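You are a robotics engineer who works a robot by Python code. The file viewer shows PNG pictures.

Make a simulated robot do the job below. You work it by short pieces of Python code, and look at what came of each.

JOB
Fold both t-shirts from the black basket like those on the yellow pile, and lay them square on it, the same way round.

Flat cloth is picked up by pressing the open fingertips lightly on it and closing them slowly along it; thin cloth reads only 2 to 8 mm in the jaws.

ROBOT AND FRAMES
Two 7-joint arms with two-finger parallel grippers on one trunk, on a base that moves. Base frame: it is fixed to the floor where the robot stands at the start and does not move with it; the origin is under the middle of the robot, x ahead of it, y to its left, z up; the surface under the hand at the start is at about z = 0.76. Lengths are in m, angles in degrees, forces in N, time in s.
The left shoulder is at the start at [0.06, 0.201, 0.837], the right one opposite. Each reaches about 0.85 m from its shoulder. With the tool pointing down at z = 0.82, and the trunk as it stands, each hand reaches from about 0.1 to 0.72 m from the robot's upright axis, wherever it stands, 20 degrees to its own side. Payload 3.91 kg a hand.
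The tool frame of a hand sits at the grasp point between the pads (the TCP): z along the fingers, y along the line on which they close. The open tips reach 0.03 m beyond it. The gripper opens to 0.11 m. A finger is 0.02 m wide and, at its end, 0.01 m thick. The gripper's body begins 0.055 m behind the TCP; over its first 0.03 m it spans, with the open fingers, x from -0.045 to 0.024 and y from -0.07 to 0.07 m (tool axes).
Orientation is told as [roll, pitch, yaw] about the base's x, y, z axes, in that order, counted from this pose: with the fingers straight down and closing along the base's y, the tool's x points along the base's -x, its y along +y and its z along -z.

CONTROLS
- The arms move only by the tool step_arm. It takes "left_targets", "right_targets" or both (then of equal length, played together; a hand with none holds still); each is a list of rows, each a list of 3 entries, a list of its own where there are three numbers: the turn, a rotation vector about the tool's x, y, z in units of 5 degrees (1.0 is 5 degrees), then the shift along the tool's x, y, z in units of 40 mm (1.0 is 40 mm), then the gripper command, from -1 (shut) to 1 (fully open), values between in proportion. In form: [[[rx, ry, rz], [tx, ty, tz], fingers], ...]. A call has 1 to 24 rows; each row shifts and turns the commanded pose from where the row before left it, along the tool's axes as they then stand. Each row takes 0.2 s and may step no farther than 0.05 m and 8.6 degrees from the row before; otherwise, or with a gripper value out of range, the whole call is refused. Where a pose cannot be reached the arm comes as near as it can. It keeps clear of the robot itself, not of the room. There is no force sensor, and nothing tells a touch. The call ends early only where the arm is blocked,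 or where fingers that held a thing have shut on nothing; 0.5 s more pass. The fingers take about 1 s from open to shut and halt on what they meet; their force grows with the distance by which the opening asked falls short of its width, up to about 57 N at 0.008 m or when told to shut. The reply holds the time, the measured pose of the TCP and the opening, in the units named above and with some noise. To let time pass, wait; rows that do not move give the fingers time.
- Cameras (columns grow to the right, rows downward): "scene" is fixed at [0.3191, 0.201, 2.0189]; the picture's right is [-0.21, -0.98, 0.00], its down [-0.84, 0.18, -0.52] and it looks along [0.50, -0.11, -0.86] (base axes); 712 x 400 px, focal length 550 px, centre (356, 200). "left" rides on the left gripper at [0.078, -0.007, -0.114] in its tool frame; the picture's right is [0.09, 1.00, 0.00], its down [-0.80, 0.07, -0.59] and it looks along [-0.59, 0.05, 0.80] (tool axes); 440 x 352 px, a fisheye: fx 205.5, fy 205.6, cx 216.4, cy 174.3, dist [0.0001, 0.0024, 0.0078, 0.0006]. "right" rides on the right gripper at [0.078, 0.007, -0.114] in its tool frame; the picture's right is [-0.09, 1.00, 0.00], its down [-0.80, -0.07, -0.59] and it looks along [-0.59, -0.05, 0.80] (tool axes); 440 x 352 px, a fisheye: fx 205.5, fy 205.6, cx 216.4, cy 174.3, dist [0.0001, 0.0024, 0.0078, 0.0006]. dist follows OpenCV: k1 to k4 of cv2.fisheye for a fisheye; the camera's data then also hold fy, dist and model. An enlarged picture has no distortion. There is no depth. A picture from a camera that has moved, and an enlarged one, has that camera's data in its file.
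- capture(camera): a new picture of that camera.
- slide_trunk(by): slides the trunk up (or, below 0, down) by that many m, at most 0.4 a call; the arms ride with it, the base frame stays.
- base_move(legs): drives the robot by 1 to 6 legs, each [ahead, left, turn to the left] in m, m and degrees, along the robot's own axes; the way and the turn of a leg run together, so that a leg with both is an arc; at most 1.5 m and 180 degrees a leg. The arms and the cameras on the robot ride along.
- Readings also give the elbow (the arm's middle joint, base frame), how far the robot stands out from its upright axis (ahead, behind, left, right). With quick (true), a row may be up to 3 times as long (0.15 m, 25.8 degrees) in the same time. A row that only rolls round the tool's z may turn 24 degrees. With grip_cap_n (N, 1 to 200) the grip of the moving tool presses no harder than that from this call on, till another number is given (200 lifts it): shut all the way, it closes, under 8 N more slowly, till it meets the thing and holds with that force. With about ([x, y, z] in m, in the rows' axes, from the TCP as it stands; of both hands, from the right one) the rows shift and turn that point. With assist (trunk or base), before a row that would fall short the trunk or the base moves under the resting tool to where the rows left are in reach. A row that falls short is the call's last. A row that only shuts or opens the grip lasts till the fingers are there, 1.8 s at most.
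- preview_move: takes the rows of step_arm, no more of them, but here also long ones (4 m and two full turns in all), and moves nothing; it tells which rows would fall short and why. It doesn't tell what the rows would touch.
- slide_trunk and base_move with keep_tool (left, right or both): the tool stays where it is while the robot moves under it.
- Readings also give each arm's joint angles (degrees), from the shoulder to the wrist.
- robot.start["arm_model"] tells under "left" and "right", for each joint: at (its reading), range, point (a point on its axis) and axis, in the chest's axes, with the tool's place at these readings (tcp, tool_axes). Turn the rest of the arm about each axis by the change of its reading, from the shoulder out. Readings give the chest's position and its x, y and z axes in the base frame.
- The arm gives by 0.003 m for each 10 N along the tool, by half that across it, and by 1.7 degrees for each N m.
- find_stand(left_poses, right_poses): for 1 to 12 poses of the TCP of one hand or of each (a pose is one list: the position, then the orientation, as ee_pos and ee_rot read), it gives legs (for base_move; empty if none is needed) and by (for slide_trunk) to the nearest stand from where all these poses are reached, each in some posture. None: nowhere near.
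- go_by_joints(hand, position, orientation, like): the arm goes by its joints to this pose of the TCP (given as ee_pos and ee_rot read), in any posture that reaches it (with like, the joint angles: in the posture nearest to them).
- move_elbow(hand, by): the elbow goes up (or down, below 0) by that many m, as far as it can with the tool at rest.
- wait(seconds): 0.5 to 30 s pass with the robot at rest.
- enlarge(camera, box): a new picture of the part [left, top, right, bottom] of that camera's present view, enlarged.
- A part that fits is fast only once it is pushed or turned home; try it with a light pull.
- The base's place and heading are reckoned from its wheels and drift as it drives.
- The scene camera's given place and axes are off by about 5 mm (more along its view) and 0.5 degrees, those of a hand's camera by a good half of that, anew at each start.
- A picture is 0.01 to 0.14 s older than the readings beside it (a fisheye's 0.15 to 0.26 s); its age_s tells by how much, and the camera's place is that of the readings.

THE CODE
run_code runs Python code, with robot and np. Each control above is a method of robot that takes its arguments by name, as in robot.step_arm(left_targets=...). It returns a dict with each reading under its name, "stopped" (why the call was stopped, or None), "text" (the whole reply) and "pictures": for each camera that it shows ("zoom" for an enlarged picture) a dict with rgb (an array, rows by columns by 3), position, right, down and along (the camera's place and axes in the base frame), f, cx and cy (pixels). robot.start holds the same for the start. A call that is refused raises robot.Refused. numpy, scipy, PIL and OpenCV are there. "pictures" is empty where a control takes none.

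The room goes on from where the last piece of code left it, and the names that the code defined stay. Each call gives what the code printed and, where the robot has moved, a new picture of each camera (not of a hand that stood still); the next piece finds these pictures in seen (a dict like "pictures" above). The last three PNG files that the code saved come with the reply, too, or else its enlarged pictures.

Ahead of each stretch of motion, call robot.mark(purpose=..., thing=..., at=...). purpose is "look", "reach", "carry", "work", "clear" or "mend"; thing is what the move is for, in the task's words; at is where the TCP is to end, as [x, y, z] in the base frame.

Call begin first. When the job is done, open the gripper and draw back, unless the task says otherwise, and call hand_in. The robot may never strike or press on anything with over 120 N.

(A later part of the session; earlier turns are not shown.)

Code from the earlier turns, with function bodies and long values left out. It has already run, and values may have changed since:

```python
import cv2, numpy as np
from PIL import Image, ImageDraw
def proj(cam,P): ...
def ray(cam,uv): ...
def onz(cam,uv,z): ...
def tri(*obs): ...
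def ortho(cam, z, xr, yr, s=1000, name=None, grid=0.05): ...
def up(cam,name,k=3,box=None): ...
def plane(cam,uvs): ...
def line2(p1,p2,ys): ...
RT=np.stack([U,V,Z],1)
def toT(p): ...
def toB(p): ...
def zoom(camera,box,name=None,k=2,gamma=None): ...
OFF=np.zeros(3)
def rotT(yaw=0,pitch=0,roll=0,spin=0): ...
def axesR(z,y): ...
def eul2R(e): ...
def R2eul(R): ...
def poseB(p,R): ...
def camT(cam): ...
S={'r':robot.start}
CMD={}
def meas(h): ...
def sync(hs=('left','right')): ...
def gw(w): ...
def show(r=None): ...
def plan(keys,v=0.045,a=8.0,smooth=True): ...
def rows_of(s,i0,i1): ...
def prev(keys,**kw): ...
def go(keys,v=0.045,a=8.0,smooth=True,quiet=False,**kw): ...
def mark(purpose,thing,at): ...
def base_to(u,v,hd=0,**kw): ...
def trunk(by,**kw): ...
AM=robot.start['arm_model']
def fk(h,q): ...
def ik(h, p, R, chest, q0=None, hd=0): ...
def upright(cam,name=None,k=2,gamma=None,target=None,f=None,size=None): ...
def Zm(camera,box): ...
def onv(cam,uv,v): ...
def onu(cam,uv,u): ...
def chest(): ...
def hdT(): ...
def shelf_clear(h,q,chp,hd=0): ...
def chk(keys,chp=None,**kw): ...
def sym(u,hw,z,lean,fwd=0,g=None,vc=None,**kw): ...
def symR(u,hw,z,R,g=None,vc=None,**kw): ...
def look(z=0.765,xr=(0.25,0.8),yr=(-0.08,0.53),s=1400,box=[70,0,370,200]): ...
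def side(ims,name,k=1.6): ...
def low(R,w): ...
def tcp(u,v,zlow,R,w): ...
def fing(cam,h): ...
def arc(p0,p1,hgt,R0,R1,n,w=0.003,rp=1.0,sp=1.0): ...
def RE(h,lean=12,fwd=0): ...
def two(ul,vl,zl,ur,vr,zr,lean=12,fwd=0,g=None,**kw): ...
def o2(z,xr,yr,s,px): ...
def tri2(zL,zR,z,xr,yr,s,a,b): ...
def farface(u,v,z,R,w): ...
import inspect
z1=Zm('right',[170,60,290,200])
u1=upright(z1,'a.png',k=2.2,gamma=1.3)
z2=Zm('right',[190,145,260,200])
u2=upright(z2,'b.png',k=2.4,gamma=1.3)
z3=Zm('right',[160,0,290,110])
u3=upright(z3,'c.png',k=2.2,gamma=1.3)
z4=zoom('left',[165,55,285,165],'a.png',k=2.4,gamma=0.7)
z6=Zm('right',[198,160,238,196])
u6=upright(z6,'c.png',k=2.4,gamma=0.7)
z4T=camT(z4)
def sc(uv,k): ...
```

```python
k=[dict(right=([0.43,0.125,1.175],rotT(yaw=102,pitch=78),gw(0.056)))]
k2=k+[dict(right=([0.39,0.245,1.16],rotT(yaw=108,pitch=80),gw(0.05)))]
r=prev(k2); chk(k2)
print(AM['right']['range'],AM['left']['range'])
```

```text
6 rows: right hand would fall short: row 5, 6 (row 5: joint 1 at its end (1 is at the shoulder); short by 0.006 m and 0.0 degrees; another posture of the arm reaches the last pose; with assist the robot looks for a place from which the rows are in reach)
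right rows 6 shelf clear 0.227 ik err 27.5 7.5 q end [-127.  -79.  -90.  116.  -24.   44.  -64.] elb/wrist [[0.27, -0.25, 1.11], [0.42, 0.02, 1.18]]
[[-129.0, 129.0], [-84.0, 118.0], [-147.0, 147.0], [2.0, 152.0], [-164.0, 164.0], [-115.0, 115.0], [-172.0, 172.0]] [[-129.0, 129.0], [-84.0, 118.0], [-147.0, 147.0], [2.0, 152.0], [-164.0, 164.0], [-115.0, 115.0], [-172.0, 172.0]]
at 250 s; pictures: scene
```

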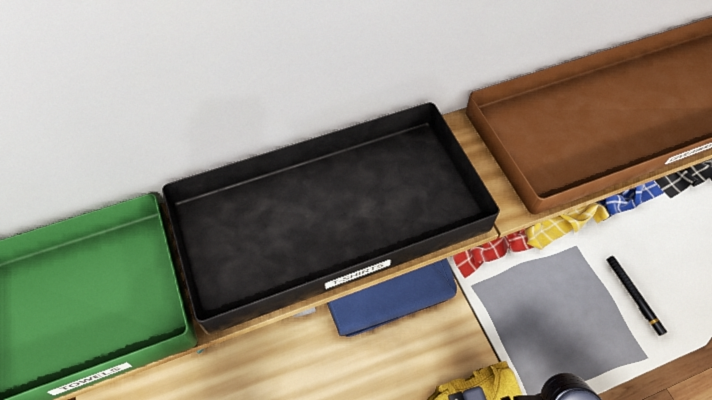

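```python
ch=chest(); print(ch)
poses={'now':CMD['right'],'mid':([0.43,0.125,1.175],rotT(yaw=102,pitch=78)),'grasp':([0.39,0.245,1.16],rotT(yaw=108,pitch=80)),'spread':([0.40,0.09,1.30],rotT(yaw=90,pitch=50)),'spread2':([0.36,0.09,1.28],rotT(yaw=90,pitch=15))}
for nm,(p,R) in poses.items():
    print(nm)
    for q0 in ([-96,-66,-71,109,-16,64,-60],[-70,-60,-45,109,-16,64,-60],[-40,-50,-20,110,-20,60,-60],[-10,-30,0,110,-40,60,-60],[-50,-20,10,70,20,90,0]):
        print('  ',ik('right',p,R,ch,q0,hdT()))
```

```text
[0.0166 0.2267 1.1369]
now
   (array([-96., -66., -71., 109., -16.,  63., -60.]), 0.0, 0.0, array([[ 0.11, -0.31,  1.16],
       [ 0.37, -0.18,  1.26]]))
   (array([-97., -67., -71., 109., -17.,  64., -60.]), 0.0, 0.0, array([[ 0.11, -0.31,  1.16],
       [ 0.37, -0.18,  1.26]]))
   (array([-97., -67., -71., 109., -17.,  64., -60.]), 0.0, 0.0, array([[ 0.11, -0.31,  1.16],
       [ 0.37, -0.18,  1.26]]))
   (array([  21.,   10.,   -6.,  109.,   53.,   88., -127.]), 0.0, 0.0, array([[ 0.13, -0.11,  1.44],
       [ 0.37, -0.18,  1.26]]))
   (array([   8.,   11.,  -21.,  109.,   55.,   90., -128.]), 0.0, 0.0, array([[ 0.14, -0.1 ,  1.45],
       [ 0.37, -0.18,  1.26]]))
mid
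   (array([-122.,  -74.,  -84.,  101.,  -20.,   67.,  -66.]), 0.0, 0.0, array([[ 0.25, -0.27,  1.13],
       [ 0.47, -0.07,  1.22]]))
   (array([-122.,  -77.,  -81.,  101.,  -23.,   68.,  -63.]), 0.0, 0.0, array([[ 0.25, -0.26,  1.11],
       [ 0.47, -0.07,  1.22]]))
   (array([-122.,  -79.,  -80.,  101.,  -25.,   69.,  -61.]), 0.0, 0.0, array([[ 0.25, -0.26,  1.1 ],
       [ 0.47, -0.07,  1.22]]))
   (array([  25.,   29.,   21.,  101.,   45.,   80., -123.]), 0.0, 0.0, array([[ 0.22, -0.14,  1.39],
       [ 0.47, -0.07,  1.22]]))
   (array([  11.,   27.,    2.,  101.,   51.,   86., -128.]), 0.0, 0.0, array([[ 0.23, -0.11,  1.41],
       [ 0.47, -0.07,  1.22]]))
grasp
   (array([-127.,  -79.,  -90.,  116.,  -24.,   44.,  -64.]), 27.5, 7.5, array([[ 0.27, -0.25,  1.11],
       [ 0.42,  0.02,  1.18]]))
   (array([-127.,  -79.,  -90.,  116.,  -24.,   44.,  -64.]), 27.5, 7.5, array([[ 0.27, -0.25,  1.11],
       [ 0.42,  0.02,  1.18]]))
   (array([  -5.,   33.,    3.,  108.,   60.,   75., -133.]), 0.0, 0.0, array([[ 0.26, -0.06,  1.41],
       [ 0.45,  0.05,  1.2 ]]))
   (array([  21.,   38.,   38.,  108.,   45.,   61., -121.]), 0.0, 0.0, array([[ 0.27, -0.14,  1.36],
       [ 0.45,  0.05,  1.2 ]]))
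   (array([  -0.,   33.,    9.,  108.,   58.,   72., -131.]), 0.0, 0.0, array([[ 0.26, -0.07,  1.4 ],
       [ 0.45,  0.05,  1.2 ]]))
spread
   (array([-117.,  -40.,  -73.,   93.,  -16.,   79.,  -48.]), 0.0, 0.0, array([[ 0.17, -0.25,  1.32],
       [ 0.4 , -0.07,  1.43]]))
   (array([-117.,  -40.,  -73.,   93.,  -16.,   79.,  -48.]), 0.0, 0.0, array([[ 0.17, -0.25,  1.32],
       [ 0.4 , -0.07,  1.43]]))
   (array([-27.,   3., -26.,  93.,  31.,  85., -92.]), 0.0, 0.0, array([[ 0.09, -0.08,  1.46],
       [ 0.4 , -0.07,  1.43]]))
   (array([ -4.,   3.,  -1.,  93.,  30.,  84., -90.]), 0.0, 0.0, array([[ 0.09, -0.09,  1.45],
       [ 0.4 , -0.07,  1.43]]))
   (array([-18.,   3., -16.,  93.,  31.,  84., -91.]), 0.0, 0.0, array([[ 0.09, -0.09,  1.46],
       [ 0.4 , -0.07,  1.43]]))
spread2
   (array([-93.,   1., -70.,  94.,  -4.,  88., -67.]), 0.0, 0.0, array([[ 0.07, -0.09,  1.46],
       [ 0.36,  0.04,  1.48]]))
   (array([-69.,   1., -45.,  94.,  -4.,  88., -66.]), 0.0, 0.0, array([[ 0.08, -0.09,  1.46],
       [ 0.36,  0.04,  1.48]]))
   (array([-42.,   0., -18.,  94.,  -4.,  88., -66.]), 0.0, 0.0, array([[ 0.08, -0.09,  1.46],
       [ 0.36,  0.04,  1.48]]))
   (array([-17.,   0.,   7.,  94.,  -5.,  88., -65.]), 0.0, 0.0, array([[ 0.08, -0.09,  1.45],
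       [ 0.36,  0.04,  1.48]]))
   (array([-32.,   0.,  -8.,  94.,  -5.,  88., -66.]), 0.0, 0.0, array([[ 0.08, -0.09,  1.45],
       [ 0.36,  0.04,  1.48]]))
at 250 s; pictures: none, as the robot has not moved
```

```python
for yw,pt in((95,78),(100,70),(105,65)):
    k=[dict(right=([0.41,0.125,1.18],rotT(yaw=yw-4,pitch=pt),gw(0.056)))]
    k2=k+[dict(right=([0.39,0.245,1.165],rotT(yaw=yw,pitch=pt),gw(0.05)))]
    r=prev(k2); chk(k2)
```

```text
6 rows: right hand would fall short: row 6 (row 6: joint 1 at its end (1 is at the shoulder); short by 0.011 m and 0.0 degrees; another posture of the arm reaches the last pose; with assist the robot looks for a place from which the rows are in reach)
right rows 6 shelf clear 0.281 ik err 15.6 3.3 q end [-127.  -72.  -90.  121.  -29.   32.  -54.] elb/wrist [[0.27, -0.25, 1.15], [0.39, 0.03, 1.2]]
6 rows: right hand would fall short: row 6 (row 6: joint 1 at its end (1 is at the shoulder); short by 0.035 m and 1.0 degrees; another posture of the arm reaches the last pose; with assist the robot looks for a place from which the rows are in reach)
right rows 6 shelf clear 0.268 ik err 26.6 6.4 q end [-127.  -65.  -90.  119.  -25.   37.  -57.] elb/wrist [[0.26, -0.25, 1.18], [0.39, 0.03, 1.22]]
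6 rows: right hand would fall short: row 5, 6 (row 5: joint 1 at its end (1 is at the shoulder); short by 0.018 m and 1.0 degrees; another posture of the arm reaches the last pose; with assist the robot looks for a place from which the rows are in reach)
right rows 6 shelf clear 0.258 ik err 35.1 9.3 q end [-127.  -62.  -90.  118.  -22.   42.  -60.] elb/wrist [[0.25, -0.25, 1.2], [0.4, 0.02, 1.23]]
at 250 s; pictures: scene
```

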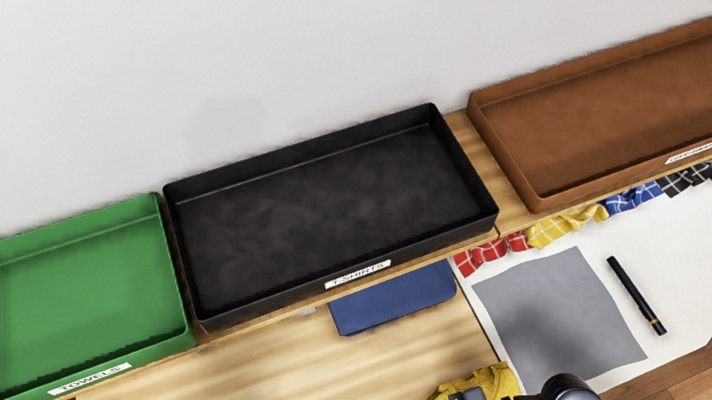

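```python
mark('mend','white t-shirt hem',[0.39,0.245,1.16])
S['r']=robot.move_elbow(hand='right',by=0.27); print(S['r']['text'][:400]); show()
k=[dict(right=([0.43,0.125,1.175],rotT(yaw=102,pitch=78),gw(0.056)))]
k2=k+[dict(right=([0.39,0.245,1.16],rotT(yaw=108,pitch=80),gw(0.05)))]
r=prev(k2); chk(k2)
```

```text
t: 252.7
left_ee_pos: [0.3627, 0.3604, 1.369]
left_ee_rot: [2.4, 11.7, -157.6]
left_width: 0.0027
left_joint angles: [-52.7, 17.5, -14.4, 66.3, -19.1, 99.2, -134.0]
left_elbow: [0.053, 0.481, 1.469]
right_ee_pos: [0.3899, 0.0909, 1.2102]
right_ee_rot: [-0.6, -76.0, 92.9]
right_width: 0.0585
right_joint angles: [-116.4, -12.6, -137.4, 108.8, 46.7, 80.9, -120.9]
right_elbow: [0.132, -0.127, 1.425]
t
t 252.7 stopped None base [0.0153 0.2306] 10.1 chest z 1.1379
  left [0.4208 0.2905 1.369 ] z [ 0.21  0.   -0.98] y [ 0.2  -0.98  0.04] w 0.0027 err [ 0.0008  0.0005 -0.001 ] 0.1 elb [0.14 0.46 1.47] q [-52.7, 17.5, -14.4, 66.3, -19.1, 99.2, -134.0]
  right [0.3998 0.0204 1.2102] z [ 0.13  0.96 -0.24] y [-0.99  0.14 -0.  ] w 0.0585 err [-0.0002  0.0004  0.0002] 0.2 elb [ 0.11 -0.15  1.42] q [-116.4, -12.6, -137.4, 108.8, 46.7, 80.9, -120.9]
6 rows: right hand would fall short: row 5, 6 (row 5: joint 1 at its end (1 is at the shoulder); short by 0.006 m and 0.0 degrees; another posture of the arm reaches the last pose; with assist the robot looks for a place from which the rows are in reach)
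right rows 6 shelf clear 0.227 ik err 27.0 7.4 q end [-127.  -79.  -90.  116.  -24.   44.  -64.] elb/wrist [[0.27, -0.25, 1.11], [0.42, 0.02, 1.18]]
at 253 s; pictures: scene
```

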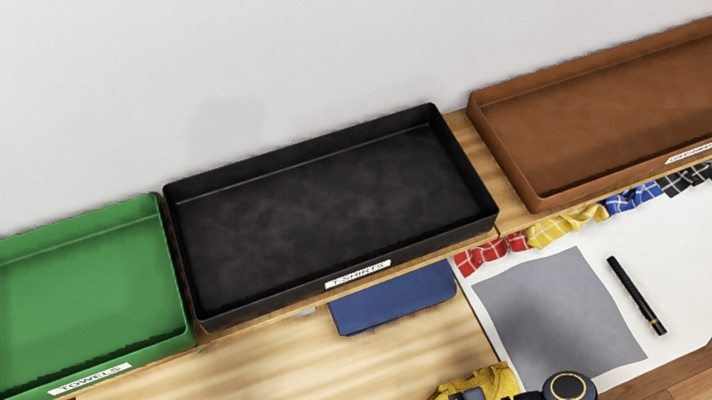

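```python
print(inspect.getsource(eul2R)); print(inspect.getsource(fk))
ch=chest(); q0=np.array(S['r']['right_joint angles'])
pm,Rm=np.array([0.425,0.11,1.18]),rotT(yaw=100,pitch=78)
q1,e,ea,_=ik('right',pm,Rm,ch,[-10,20,-25,101,55,88,-128],hdT()); print(q1,e,ea,_)
for t in np.linspace(0,1,9):
    p,R,J=fk('right',q0+(q1-q0)*t); print(np.round(p+ch,3),np.round(R[:,2],2),np.round(J[3]+ch,2))
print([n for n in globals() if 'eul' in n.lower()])
```

```text
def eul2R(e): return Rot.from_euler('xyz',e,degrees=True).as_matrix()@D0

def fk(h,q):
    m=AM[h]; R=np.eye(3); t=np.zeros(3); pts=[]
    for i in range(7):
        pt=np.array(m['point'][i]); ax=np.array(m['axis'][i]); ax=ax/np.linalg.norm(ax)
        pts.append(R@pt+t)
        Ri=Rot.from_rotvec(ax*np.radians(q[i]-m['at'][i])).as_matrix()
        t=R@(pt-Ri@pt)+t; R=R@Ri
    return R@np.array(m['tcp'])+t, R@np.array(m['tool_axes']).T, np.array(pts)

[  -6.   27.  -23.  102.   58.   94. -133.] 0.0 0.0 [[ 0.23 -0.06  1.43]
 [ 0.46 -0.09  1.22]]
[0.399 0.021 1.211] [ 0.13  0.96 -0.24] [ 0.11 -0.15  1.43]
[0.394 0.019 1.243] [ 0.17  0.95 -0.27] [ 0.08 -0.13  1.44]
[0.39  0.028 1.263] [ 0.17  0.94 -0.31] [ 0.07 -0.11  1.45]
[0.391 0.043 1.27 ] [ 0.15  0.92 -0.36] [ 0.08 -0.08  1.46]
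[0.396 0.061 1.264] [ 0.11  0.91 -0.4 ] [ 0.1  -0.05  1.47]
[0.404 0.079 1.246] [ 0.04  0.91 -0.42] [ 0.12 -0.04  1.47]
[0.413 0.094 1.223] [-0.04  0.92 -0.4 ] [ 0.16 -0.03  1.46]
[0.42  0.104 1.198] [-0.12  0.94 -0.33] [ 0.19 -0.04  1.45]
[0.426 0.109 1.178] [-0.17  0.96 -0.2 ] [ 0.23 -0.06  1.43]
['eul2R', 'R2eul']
at 253 s; pictures: none, as the robot has not moved
```

```python
mark('reach','white t-shirt hem',[0.39,0.245,1.16])
r=robot.go_by_joints(hand='right',position=[float(x) for x in toB(pm-OFF)],orientation=[float(x) for x in R2eul(RT@Rm)],like=[float(x) for x in q1]); S['r']=r
CMD['right']=(pm,Rm); show()
z7=Zm('right',[150,20,300,200]); u7=upright(z7,'a.png',k=2.2,gamma=1.3)
```

```text
t 257.6 stopped None base [0.0153 0.2306] 10.1 chest z 1.1375
  left [0.4207 0.2906 1.369 ] z [ 0.21  0.   -0.98] y [ 0.2  -0.98  0.04] w 0.0027 err [ 0.0007  0.0006 -0.001 ] 0.1 elb [0.14 0.46 1.47] q [-52.7, 17.5, -14.4, 66.3, -19.1, 99.3, -133.9]
  right [0.4245 0.11   1.1797] z [-0.16  0.96 -0.21] y [-0.99 -0.17 -0.  ] w 0.0585 err [-0.0005 -0.     -0.0003] 0.4 elb [ 0.22 -0.06  1.43] q [-5.8, 25.9, -22.0, 102.5, 57.4, 93.1, -133.2]
at 258 s; pictures: scene, right, a.png
```

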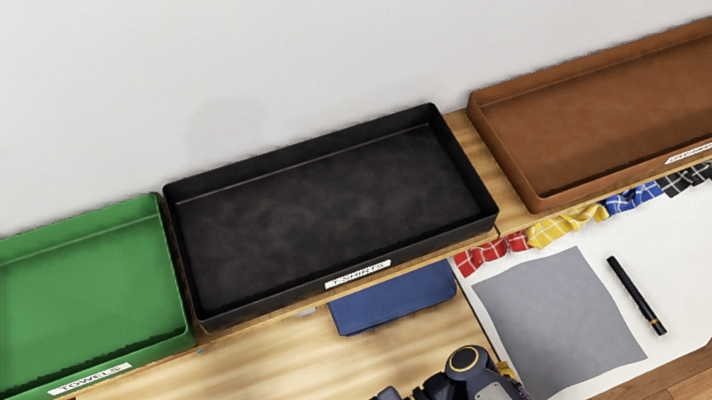

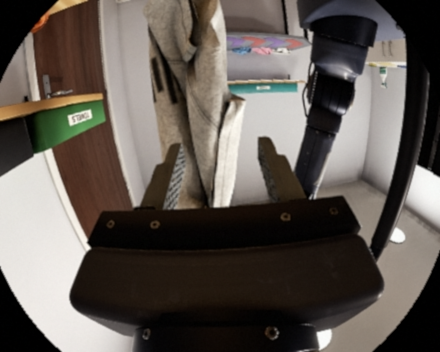

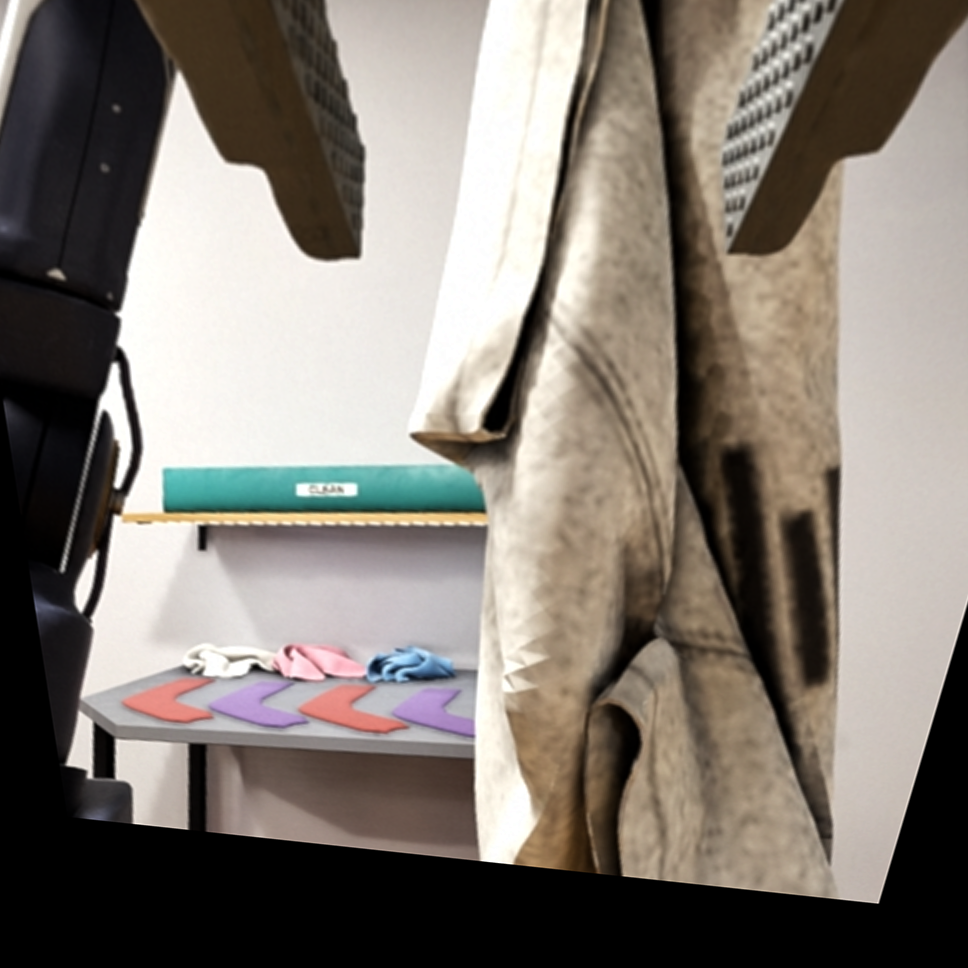

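```python
z8=Zm('right',[200,75,260,145]); u8=upright(z8,'b.png',k=2.2,gamma=1.4)
for nm,a,b in[('fold hem near',(424,722),(483,431)),('flap end',(276,706),(411,434)),('seam@hem',(472,590),(537,292)),('bar1',(633,727),(737,447)),('bar2',(694,792),(798,512))]:
    print(nm,tri((u1,a),(u7,b)))
```

```text
fold hem near (array([0.3896, 0.2211, 1.1452]), [0.0012556046827734899, 0.0012556046827731818])
flap end (array([0.3486, 0.2938, 1.1486]), [0.00039825391369368934, 0.0003982539136935164])
seam@hem (array([0.4025, 0.2242, 1.1798]), [0.000189820549212052, 0.00018982054921224558])
bar1 (array([0.4552, 0.2785, 1.1423]), [0.00012680002948979734, 0.00012680002948975216])
bar2 (array([0.4727, 0.2766, 1.1231]), [0.00022915965965386841, 0.00022915965965359931])
at 258 s; pictures: b.png
```

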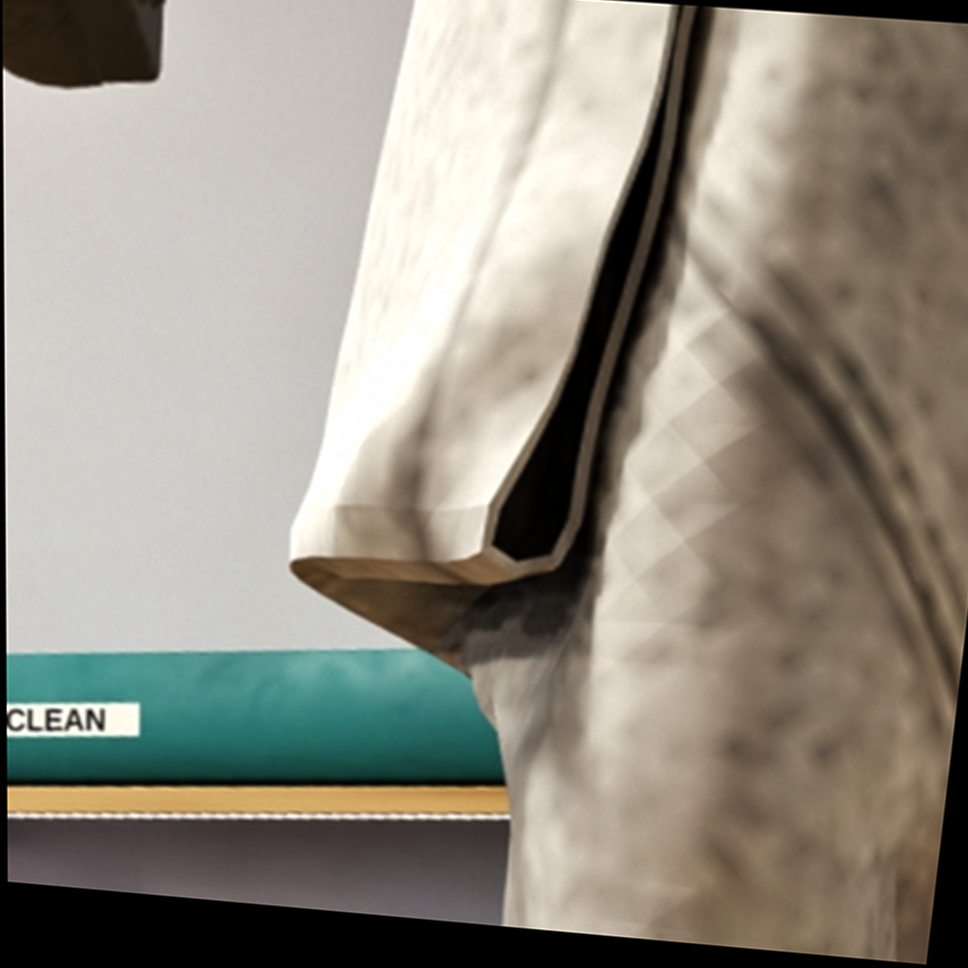

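```python
Rg=rotT(yaw=112,pitch=78); tip=np.array([0.381,0.244,1.158]); pg=tip-0.028*Rg[:,2]
k=[dict(right=(pg-0.055*Rg[:,2],Rg,gw(0.046))),dict(right=(pg,Rg,gw(0.044)),v=0.025)]
r=prev(k)
if 'every row' in r['text']:
    mark('reach','white t-shirt hem',pg)
    go(k,quiet=True)
    z9=Zm('right',[160,70,290,200]); u9=upright(z9,'a.png',k=2.0,gamma=1.3); show()
```

```text
5 rows: every row is in reach
t 259.3 stopped None base [0.0153 0.2306] 10.1 chest z 1.1375
  left [0.4208 0.2909 1.369 ] z [ 0.21  0.   -0.98] y [ 0.2  -0.98  0.04] w 0.0027 err [ 0.0008  0.0009 -0.001 ] 0.1 elb [0.14 0.46 1.47] q [-52.8, 17.5, -14.4, 66.3, -19.1, 99.3, -133.9]
  right [0.3907 0.2187 1.164 ] z [-0.37  0.91 -0.21] y [-0.93 -0.37  0.  ] w 0.0455 err [-0.0006  0.0001  0.0002] 0.1 elb [ 0.25 -0.03  1.42] q [-14.9, 31.8, -13.4, 105.2, 59.1, 85.8, -133.8]
at 259 s; pictures: scene, right, a.png
```

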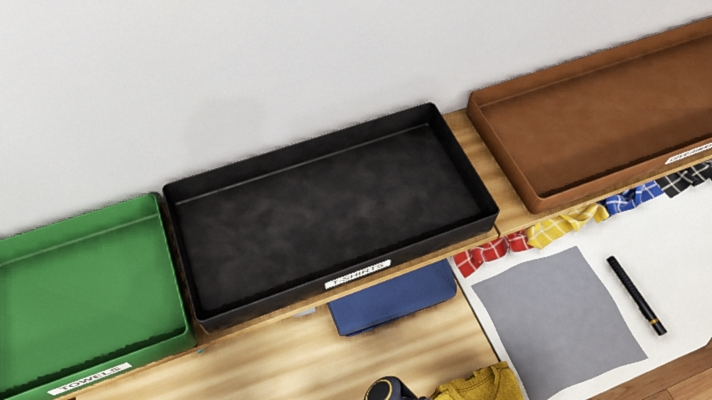

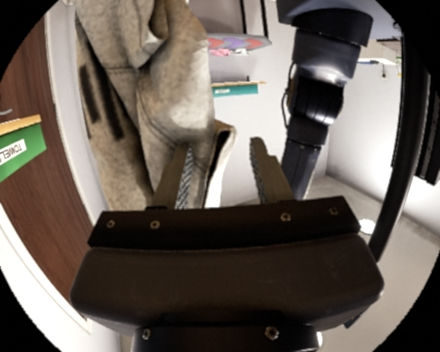

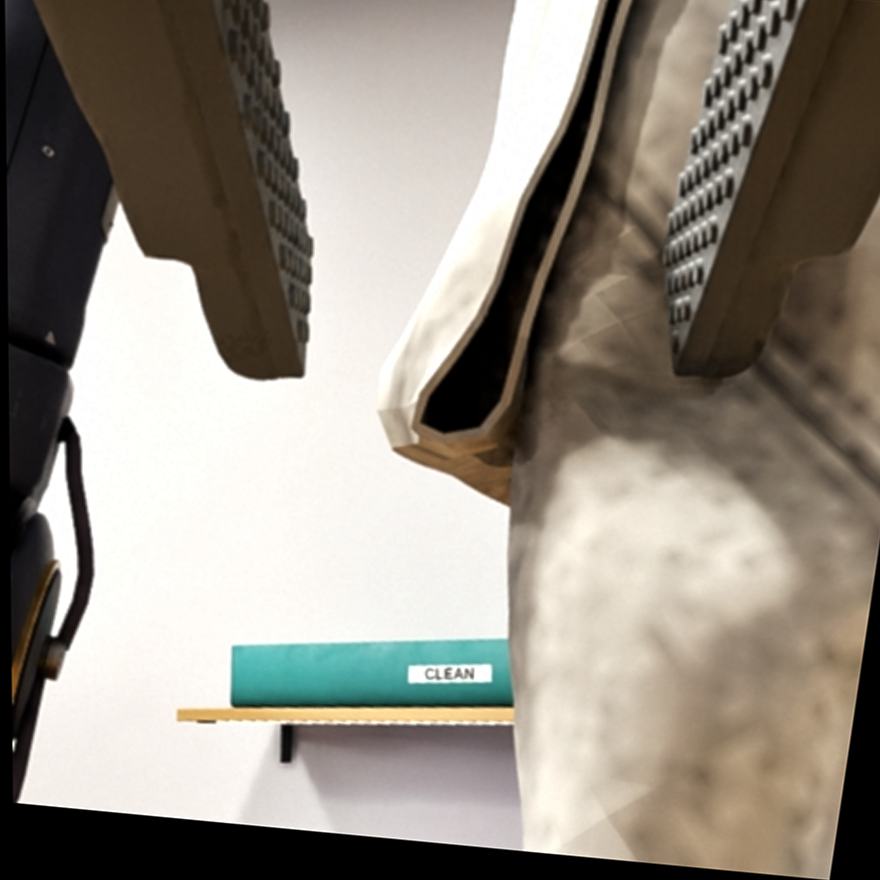

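```python
print(proj(u9,[0.3896,0.2211,1.1452]),proj(u9,[0.3486,0.2938,1.1486]))
print(onz(u9,(415,428),1.1452),onz(u9,(380,412),1.1486), u9['position'])
print(onz(u9,(415,428),1.148))
```

```text
[524.8454 368.0654] [436.6089 474.8777]
[0.3667 0.2438 1.1452] [0.3601 0.247  1.1486] [0.4316 0.0979 1.1102]
[0.3615 0.2555 1.148 ]
at 259 s; pictures: none, as the robot has not moved
```

```python
c1=np.array([(478,597),(500,620),(522,646),(545,680),(562,720),(575,765),(582,810)],float)
c7=np.array([(553,318),(575,343),(600,375),(622,412),(642,460),(656,510),(663,565)],float)
def dens(c,n=200):
    s=np.r_[0,np.cumsum(np.linalg.norm(np.diff(c,axis=0),axis=1))]; t=np.linspace(0,s[-1],n); return np.stack([np.interp(t,s,c[:,i]) for i in range(2)],1)
d7=dens(c7)
for a in c1:
    b=min(d7,key=lambda b:tri((u1,a),(u7,b))[1][0]); print(a,b.round(),tri((u1,a),(u7,b)))
z10=Zm('left',[150,40,330,200]); Image.fromarray(z10['rgb']).resize((990,880),Image.BICUBIC).save('a.png')
```

```text
[478. 597.] [553. 318.] (array([0.4049, 0.243 , 1.1778]), [0.0012414764175717851, 0.0012414764175720505])
[500. 620.] [553. 318.] (array([0.4084, 0.2137, 1.1713]), [0.00034949763388696906, 0.00034949763388707054])
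[522. 646.] [569. 336.] (array([0.413 , 0.2051, 1.1651]), [1.9338561709233905e-05, 1.933856170925037e-05])
[545. 680.] [599. 374.] (array([0.4195, 0.212 , 1.1568]), [2.0623180751686648e-05, 2.062318075155669e-05])
[562. 720.] [625. 418.] (array([0.4251, 0.2211, 1.1468]), [1.358436776772657e-05, 1.3584367768011776e-05])
[575. 765.] [644. 466.] (array([0.4294, 0.2281, 1.1351]), [4.926172238077429e-05, 4.926172238053587e-05])
[582. 810.] [657. 514.] (array([0.4324, 0.2363, 1.1228]), [5.2260153985796144e-05, 5.2260153986093703e-05])
at 260 s; pictures: a.png
```

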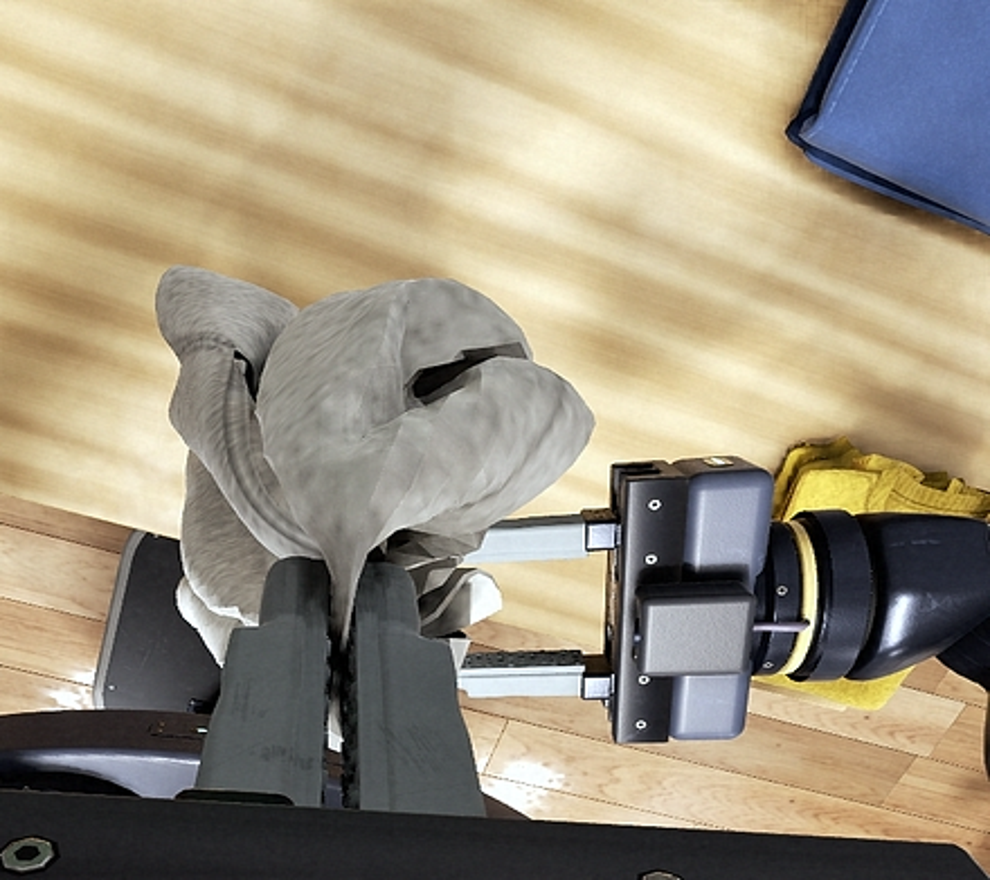

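```python
Rg=rotT(yaw=108,pitch=78); tip=np.array([0.404,0.247,1.160]); pg=tip-0.028*Rg[:,2]
k=[dict(right=(pg-0.05*Rg[:,2]+np.array([-0.004,0,0]),Rg,gw(0.06)),n=2,sharp=True),dict(right=(pg-0.05*Rg[:,2],Rg,gw(0.084)),n=3),dict(right=(pg,Rg,gw(0.084)),v=0.02)]
mark('mend','white t-shirt hem',pg)
go(k,quiet=True)
z9=Zm('right',[130,50,310,200]); u9=upright(z9,'a.png',k=2.0,gamma=1.3); show()
print(proj(u9,[0.3896,0.2211,1.1452]),onz(u9,(415,428),1.1452))
```

```text
t 262.4 stopped None base [0.0153 0.2306] 10.1 chest z 1.1377
  left [0.4208 0.2909 1.369 ] z [ 0.21  0.   -0.98] y [ 0.2  -0.98  0.04] w 0.0027 err [ 0.0008  0.0009 -0.001 ] 0.1 elb [0.14 0.46 1.47] q [-52.8, 17.4, -14.4, 66.3, -19.1, 99.3, -133.9]
  right [0.4123 0.2217 1.1657] z [-0.3   0.93 -0.21] y [-0.95 -0.31  0.  ] w 0.0837 err [-0.0002  0.0007 -0.0001] 0.2 elb [ 0.25 -0.03  1.42] q [-15.0, 32.8, -14.2, 103.2, 62.0, 84.4, -132.6]
[344.2412 339.3325] [0.3682 0.316  1.1452]
at 262 s; pictures: scene, right, a.png
```

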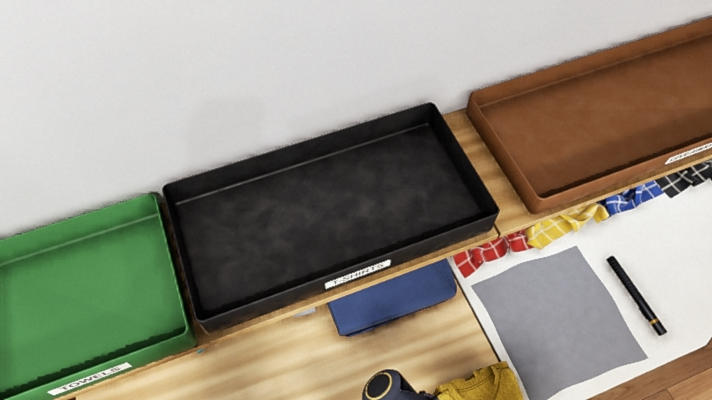

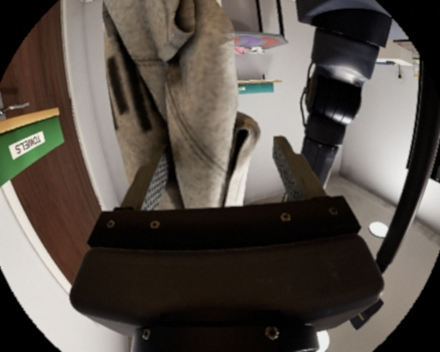

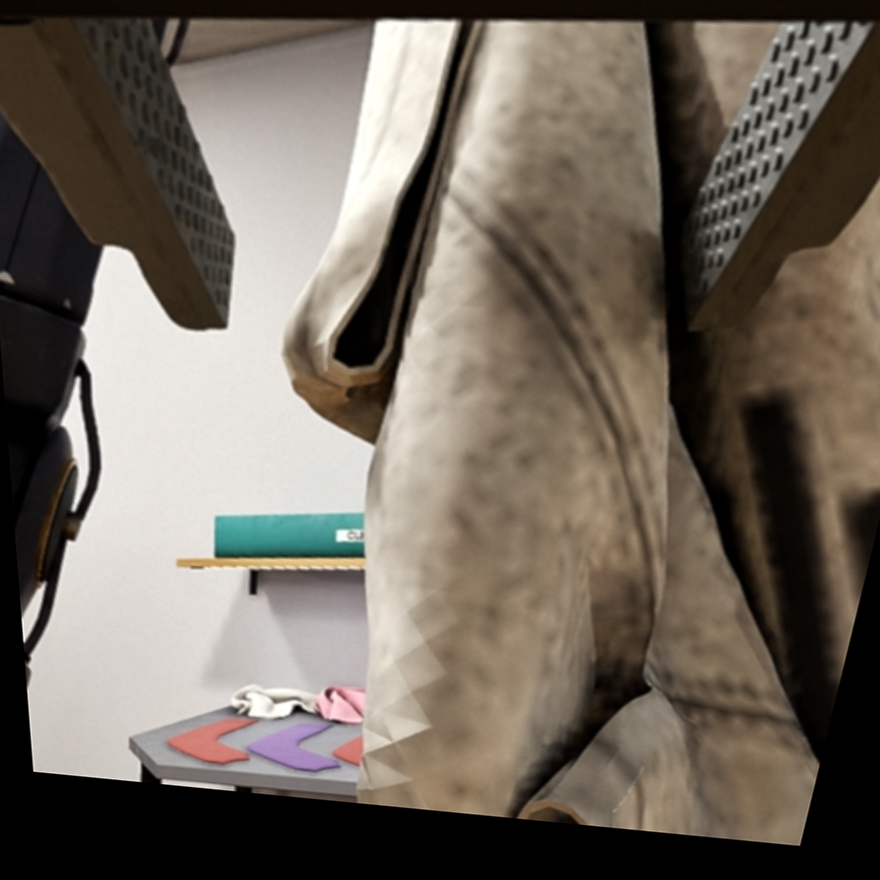

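```python
print(onz(u9,(332,362),1.1452))
p,R=CMD['right']
go([dict(right=(p+0.004*R[:,2],R,gw(0.04)),n=3),dict(right=(None,None,-1),n=4),dict(right=(None,None,-1),n=2)],quiet=True); show()
z9=Zm('right',[130,50,310,200]); u9=upright(z9,'a.png',k=2.0,gamma=1.3)
```

```text
[0.3809 0.2354 1.1452]
t 266.2 stopped None base [0.0153 0.2306] 10.1 chest z 1.1377
  left [0.4207 0.291  1.369 ] z [ 0.21  0.   -0.98] y [ 0.2  -0.98  0.04] w 0.0027 err [ 0.0007  0.001  -0.001 ] 0.1 elb [0.14 0.46 1.47] q [-52.8, 17.4, -14.4, 66.3, -19.1, 99.3, -133.9]
  right [0.4117 0.2253 1.1651] z [-0.3   0.93 -0.21] y [-0.95 -0.31  0.  ] w 0.003 err [0.0004 0.0006 0.0001] 0.0 elb [ 0.25 -0.03  1.42] q [-15.3, 32.8, -13.9, 103.4, 62.2, 83.7, -132.7]
at 266 s; pictures: scene, right, a.png
```

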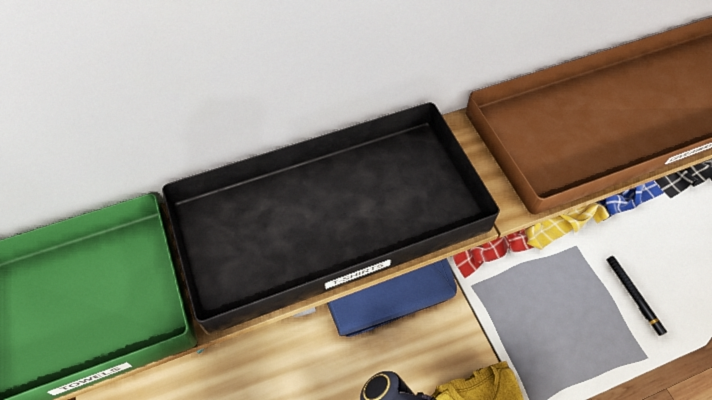

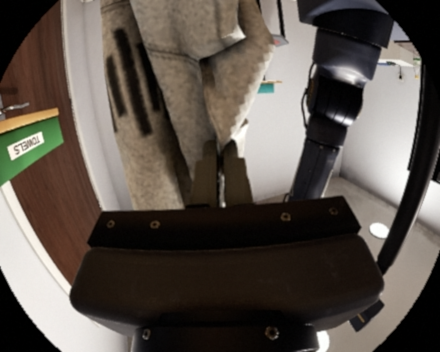

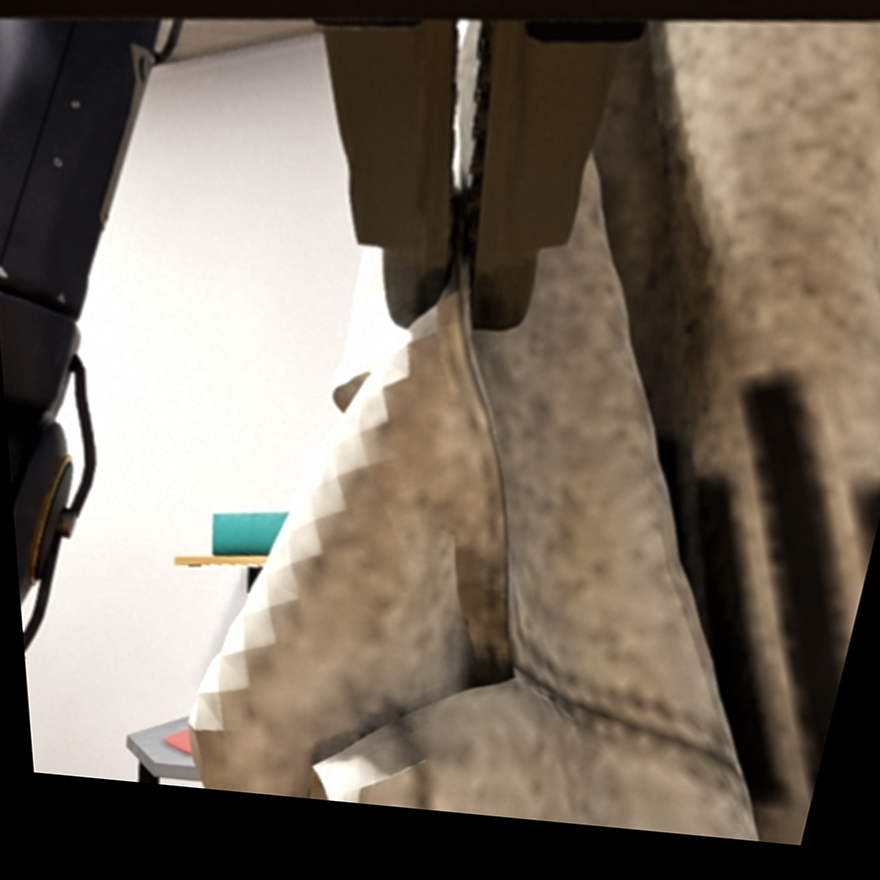

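```python
k=[dict(left=([0.415,0.335,1.365],rotT(yaw=-125,pitch=20),None),right=([0.41,0.15,1.21],rotT(yaw=98,pitch=70),None)),
   dict(left=([0.41,0.365,1.355],rotT(yaw=-90,pitch=42),None),right=([0.41,0.075,1.26],rotT(yaw=90,pitch=62),None),v=0.025)]
r=prev(k)
o=plan(k); print([round(float(np.linalg.norm(o['left'][0][i]+0.02*o['left'][1][i][:,2]-o['right'][0][i]-0.02*o['right'][1][i][:,2])),3) for i in range(len(o['left'][0]))])
if 'every row' in r['text']:
    mark('mend','white t-shirt hem',[0.41,0.075,1.26]); go(k)
    zr=Zm('right',[90,0,350,210]); ur=upright(zr,'a.png',k=2.2,gamma=1.1)
    zl=Zm('left',[90,0,350,210]); ul=upright(zl,'b.png',k=2.2,gamma=0.9)
```

```text
13 rows: every row is in reach
[0.196, 0.194, 0.194, 0.195, 0.198, 0.202, 0.208, 0.215, 0.222, 0.23, 0.239, 0.25, 0.261, 0.274]
t 269.3 stopped None base [0.0153 0.2306] 10.1 chest z 1.1377
  left [0.4104 0.363  1.3525] z [-0.01 -0.67 -0.74] y [ 1.   -0.   -0.01] w 0.0027 err [ 0.0004 -0.002  -0.0025] 0.4 elb [0.1  0.53 1.46] q [-32.8, 5.3, -25.6, 79.1, 24.3, 93.0, -80.5]
  right [0.4103 0.0778 1.2609] z [-0.    0.89 -0.46] y [-1.   -0.01 -0.  ] w 0.003 err [0.0003 0.0028 0.0009] 0.5 elb [ 0.11 -0.08  1.46] q [-12.6, 7.0, -22.6, 99.5, 44.3, 85.5, -108.9]
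at 270 s; pictures: scene, right, left, a.png, b.png
```

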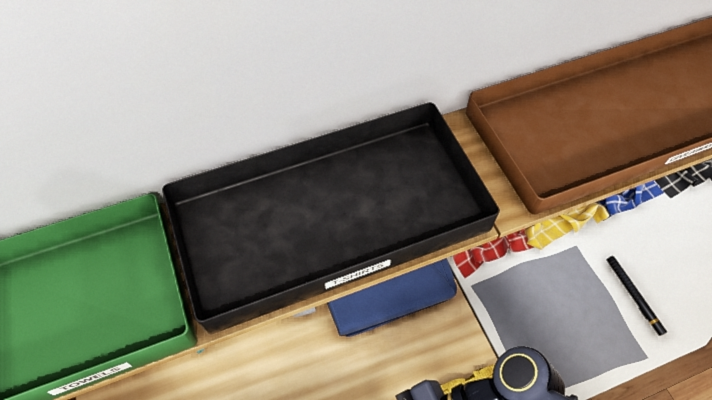

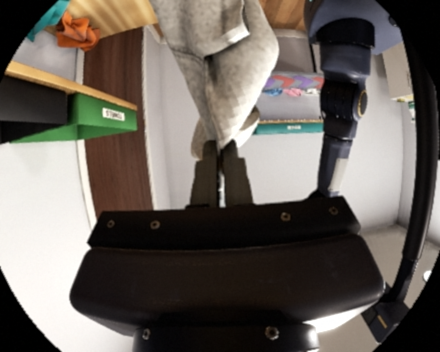

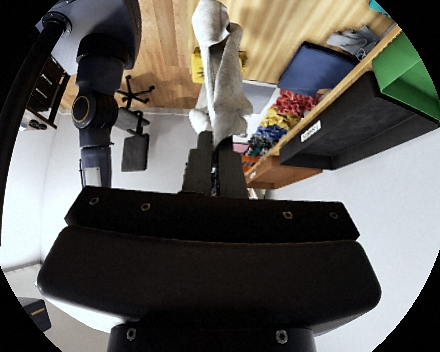

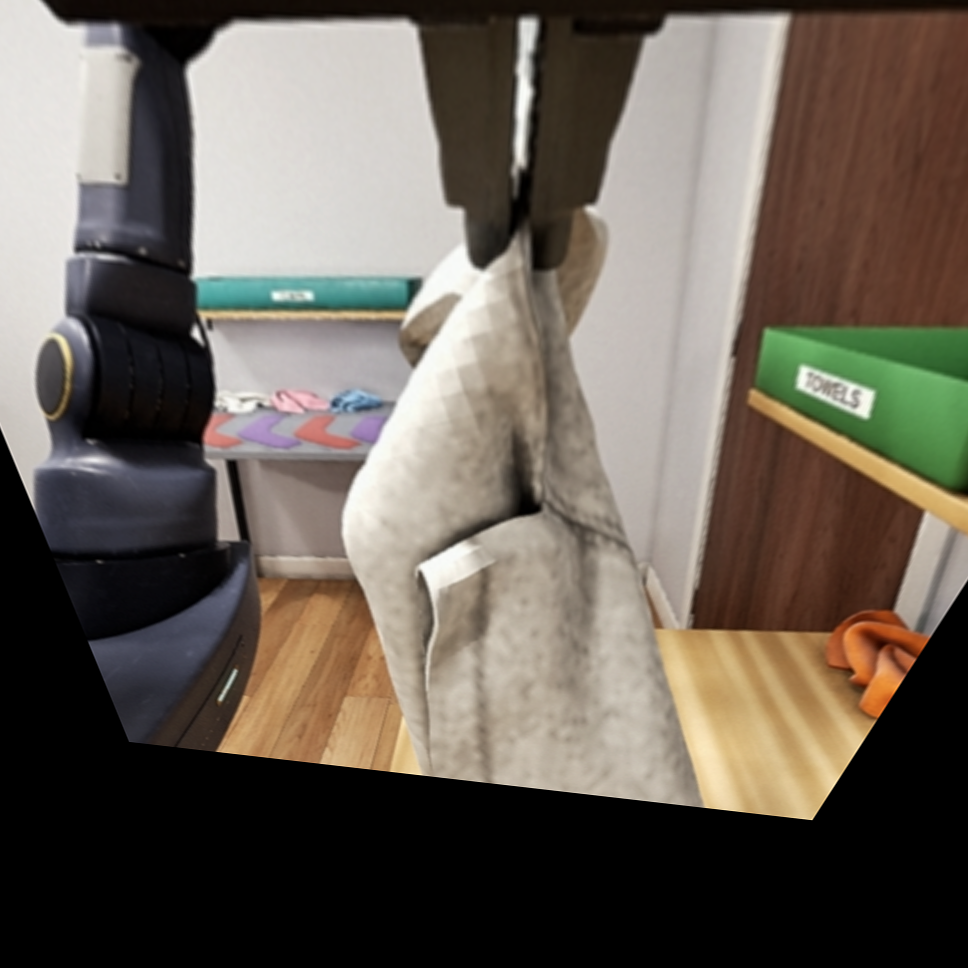

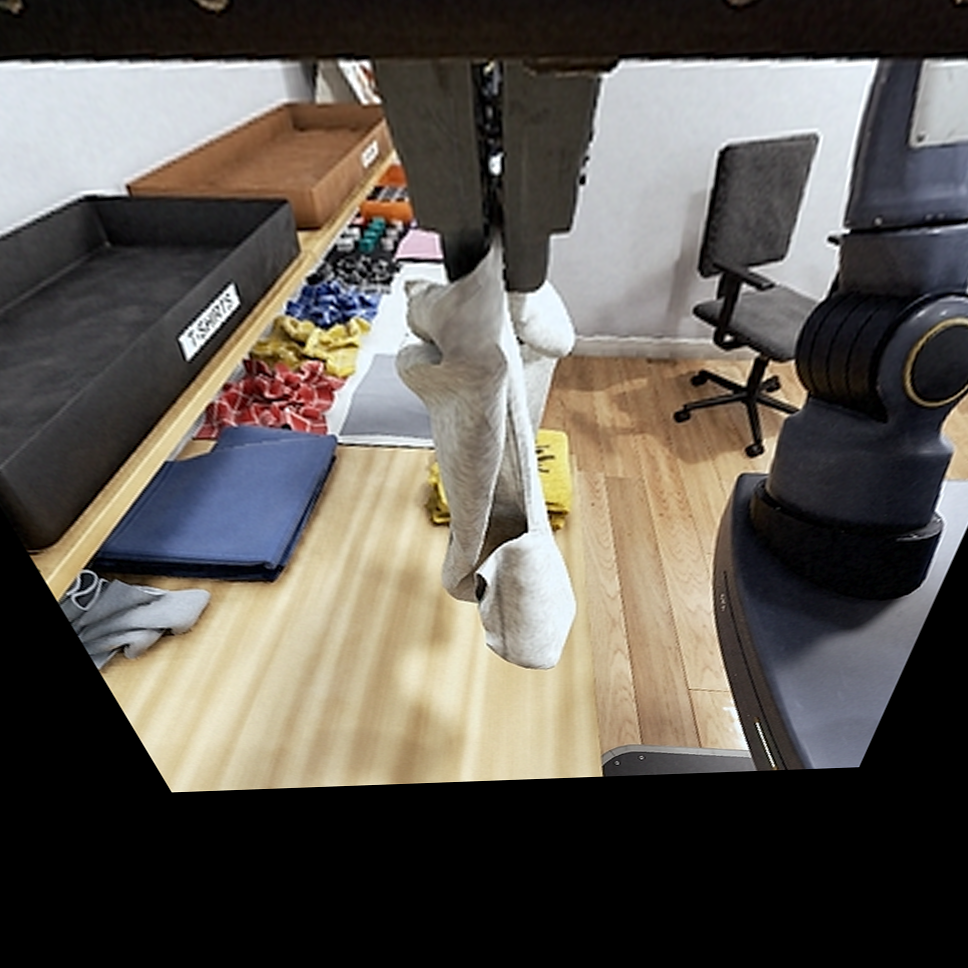

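```python
zl2=Zm('left',[185,85,265,160]); ul2=upright(zl2,'a.png',k=2.3,gamma=1.3)
zr2=Zm('right',[180,95,270,175]); ur2=upright(zr2,'b.png',k=2.3,gamma=1.2)
```

```text
at 271 s; pictures: a.png, b.png
```

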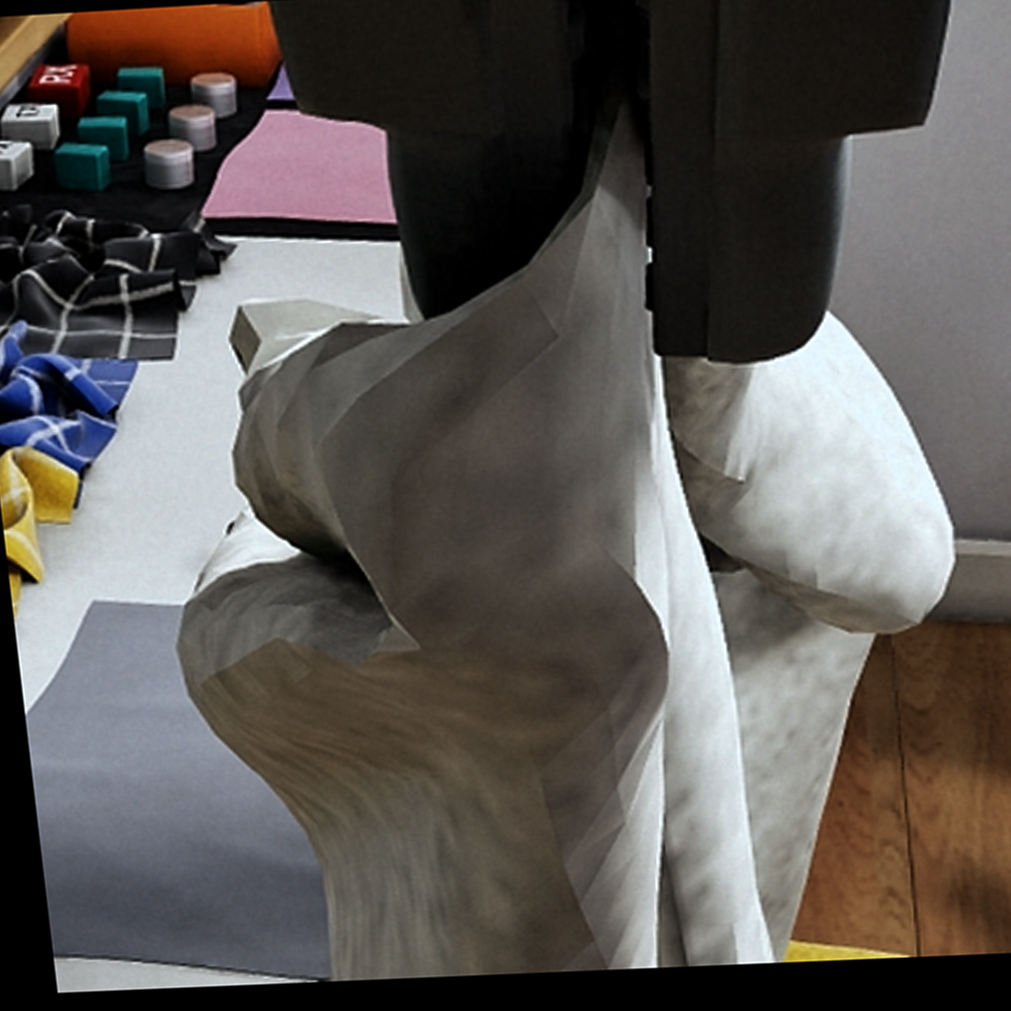

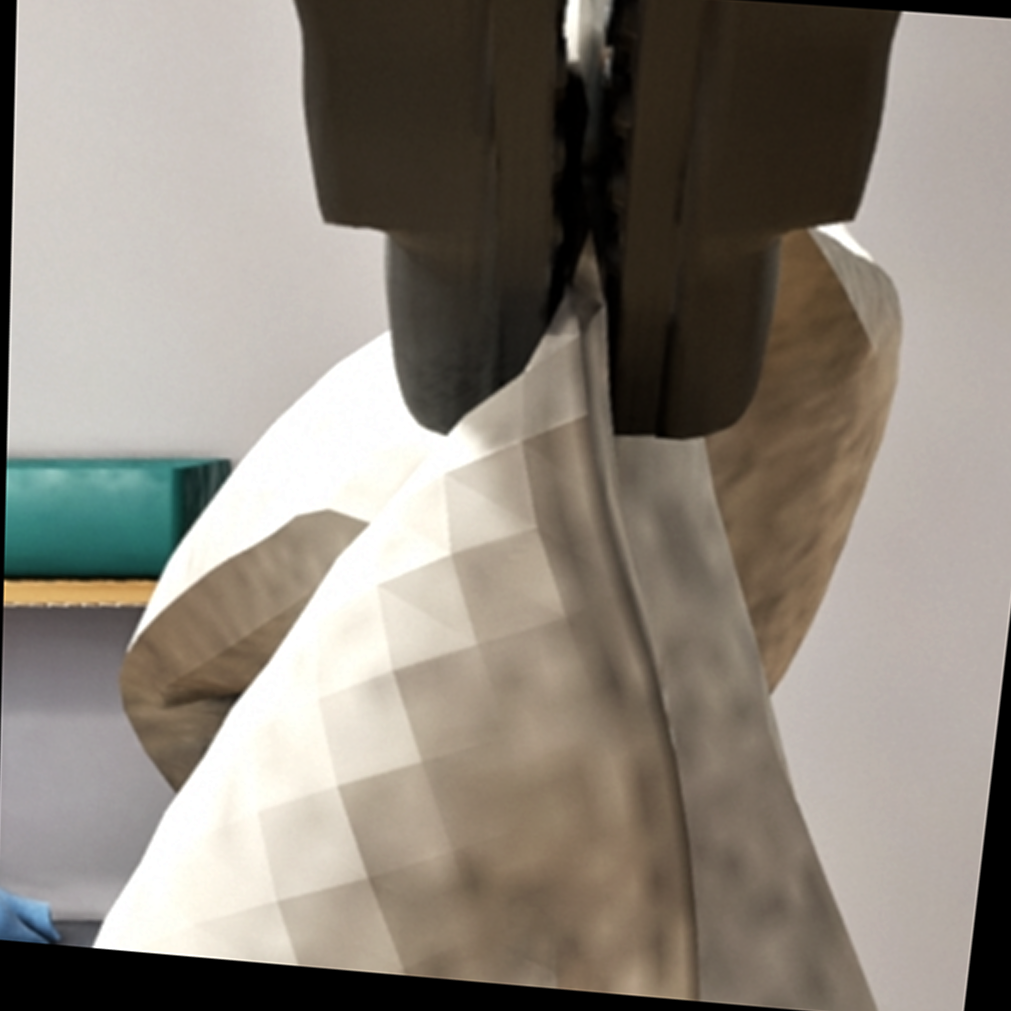

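```python
d=CMD['left'][0]-CMD['right'][0]; d/=np.linalg.norm(d)
def pull(x,n=3):
    return go([dict(left=(CMD['left'][0]+d*x/2,None,None),right=(CMD['right'][0]-d*x/2,None,None),n=n)],smooth=False)
pull(0.024,4)
zl2=Zm('left',[175,75,275,170]); ul2=upright(zl2,'a.png',k=2.3,gamma=1.3)
```

```text
t 272.5 stopped None base [0.0153 0.2306] 10.1 chest z 1.1377
  left [0.4101 0.3731 1.3558] z [-0.01 -0.67 -0.74] y [ 1.   -0.   -0.01] w 0.0027 err [ 0.0001 -0.0033 -0.0029] 0.5 elb [0.1  0.53 1.46] q [-31.8, 5.2, -26.0, 78.1, 24.4, 94.6, -81.4]
  right [0.41   0.0683 1.2573] z [-0.    0.89 -0.46] y [-1.   -0.01 -0.  ] w 0.003 err [-0.      0.0047  0.001 ] 0.7 elb [ 0.12 -0.08  1.46] q [-11.3, 7.3, -23.3, 99.3, 44.2, 86.8, -110.4]
at 272 s; pictures: scene, right, left, a.png
```

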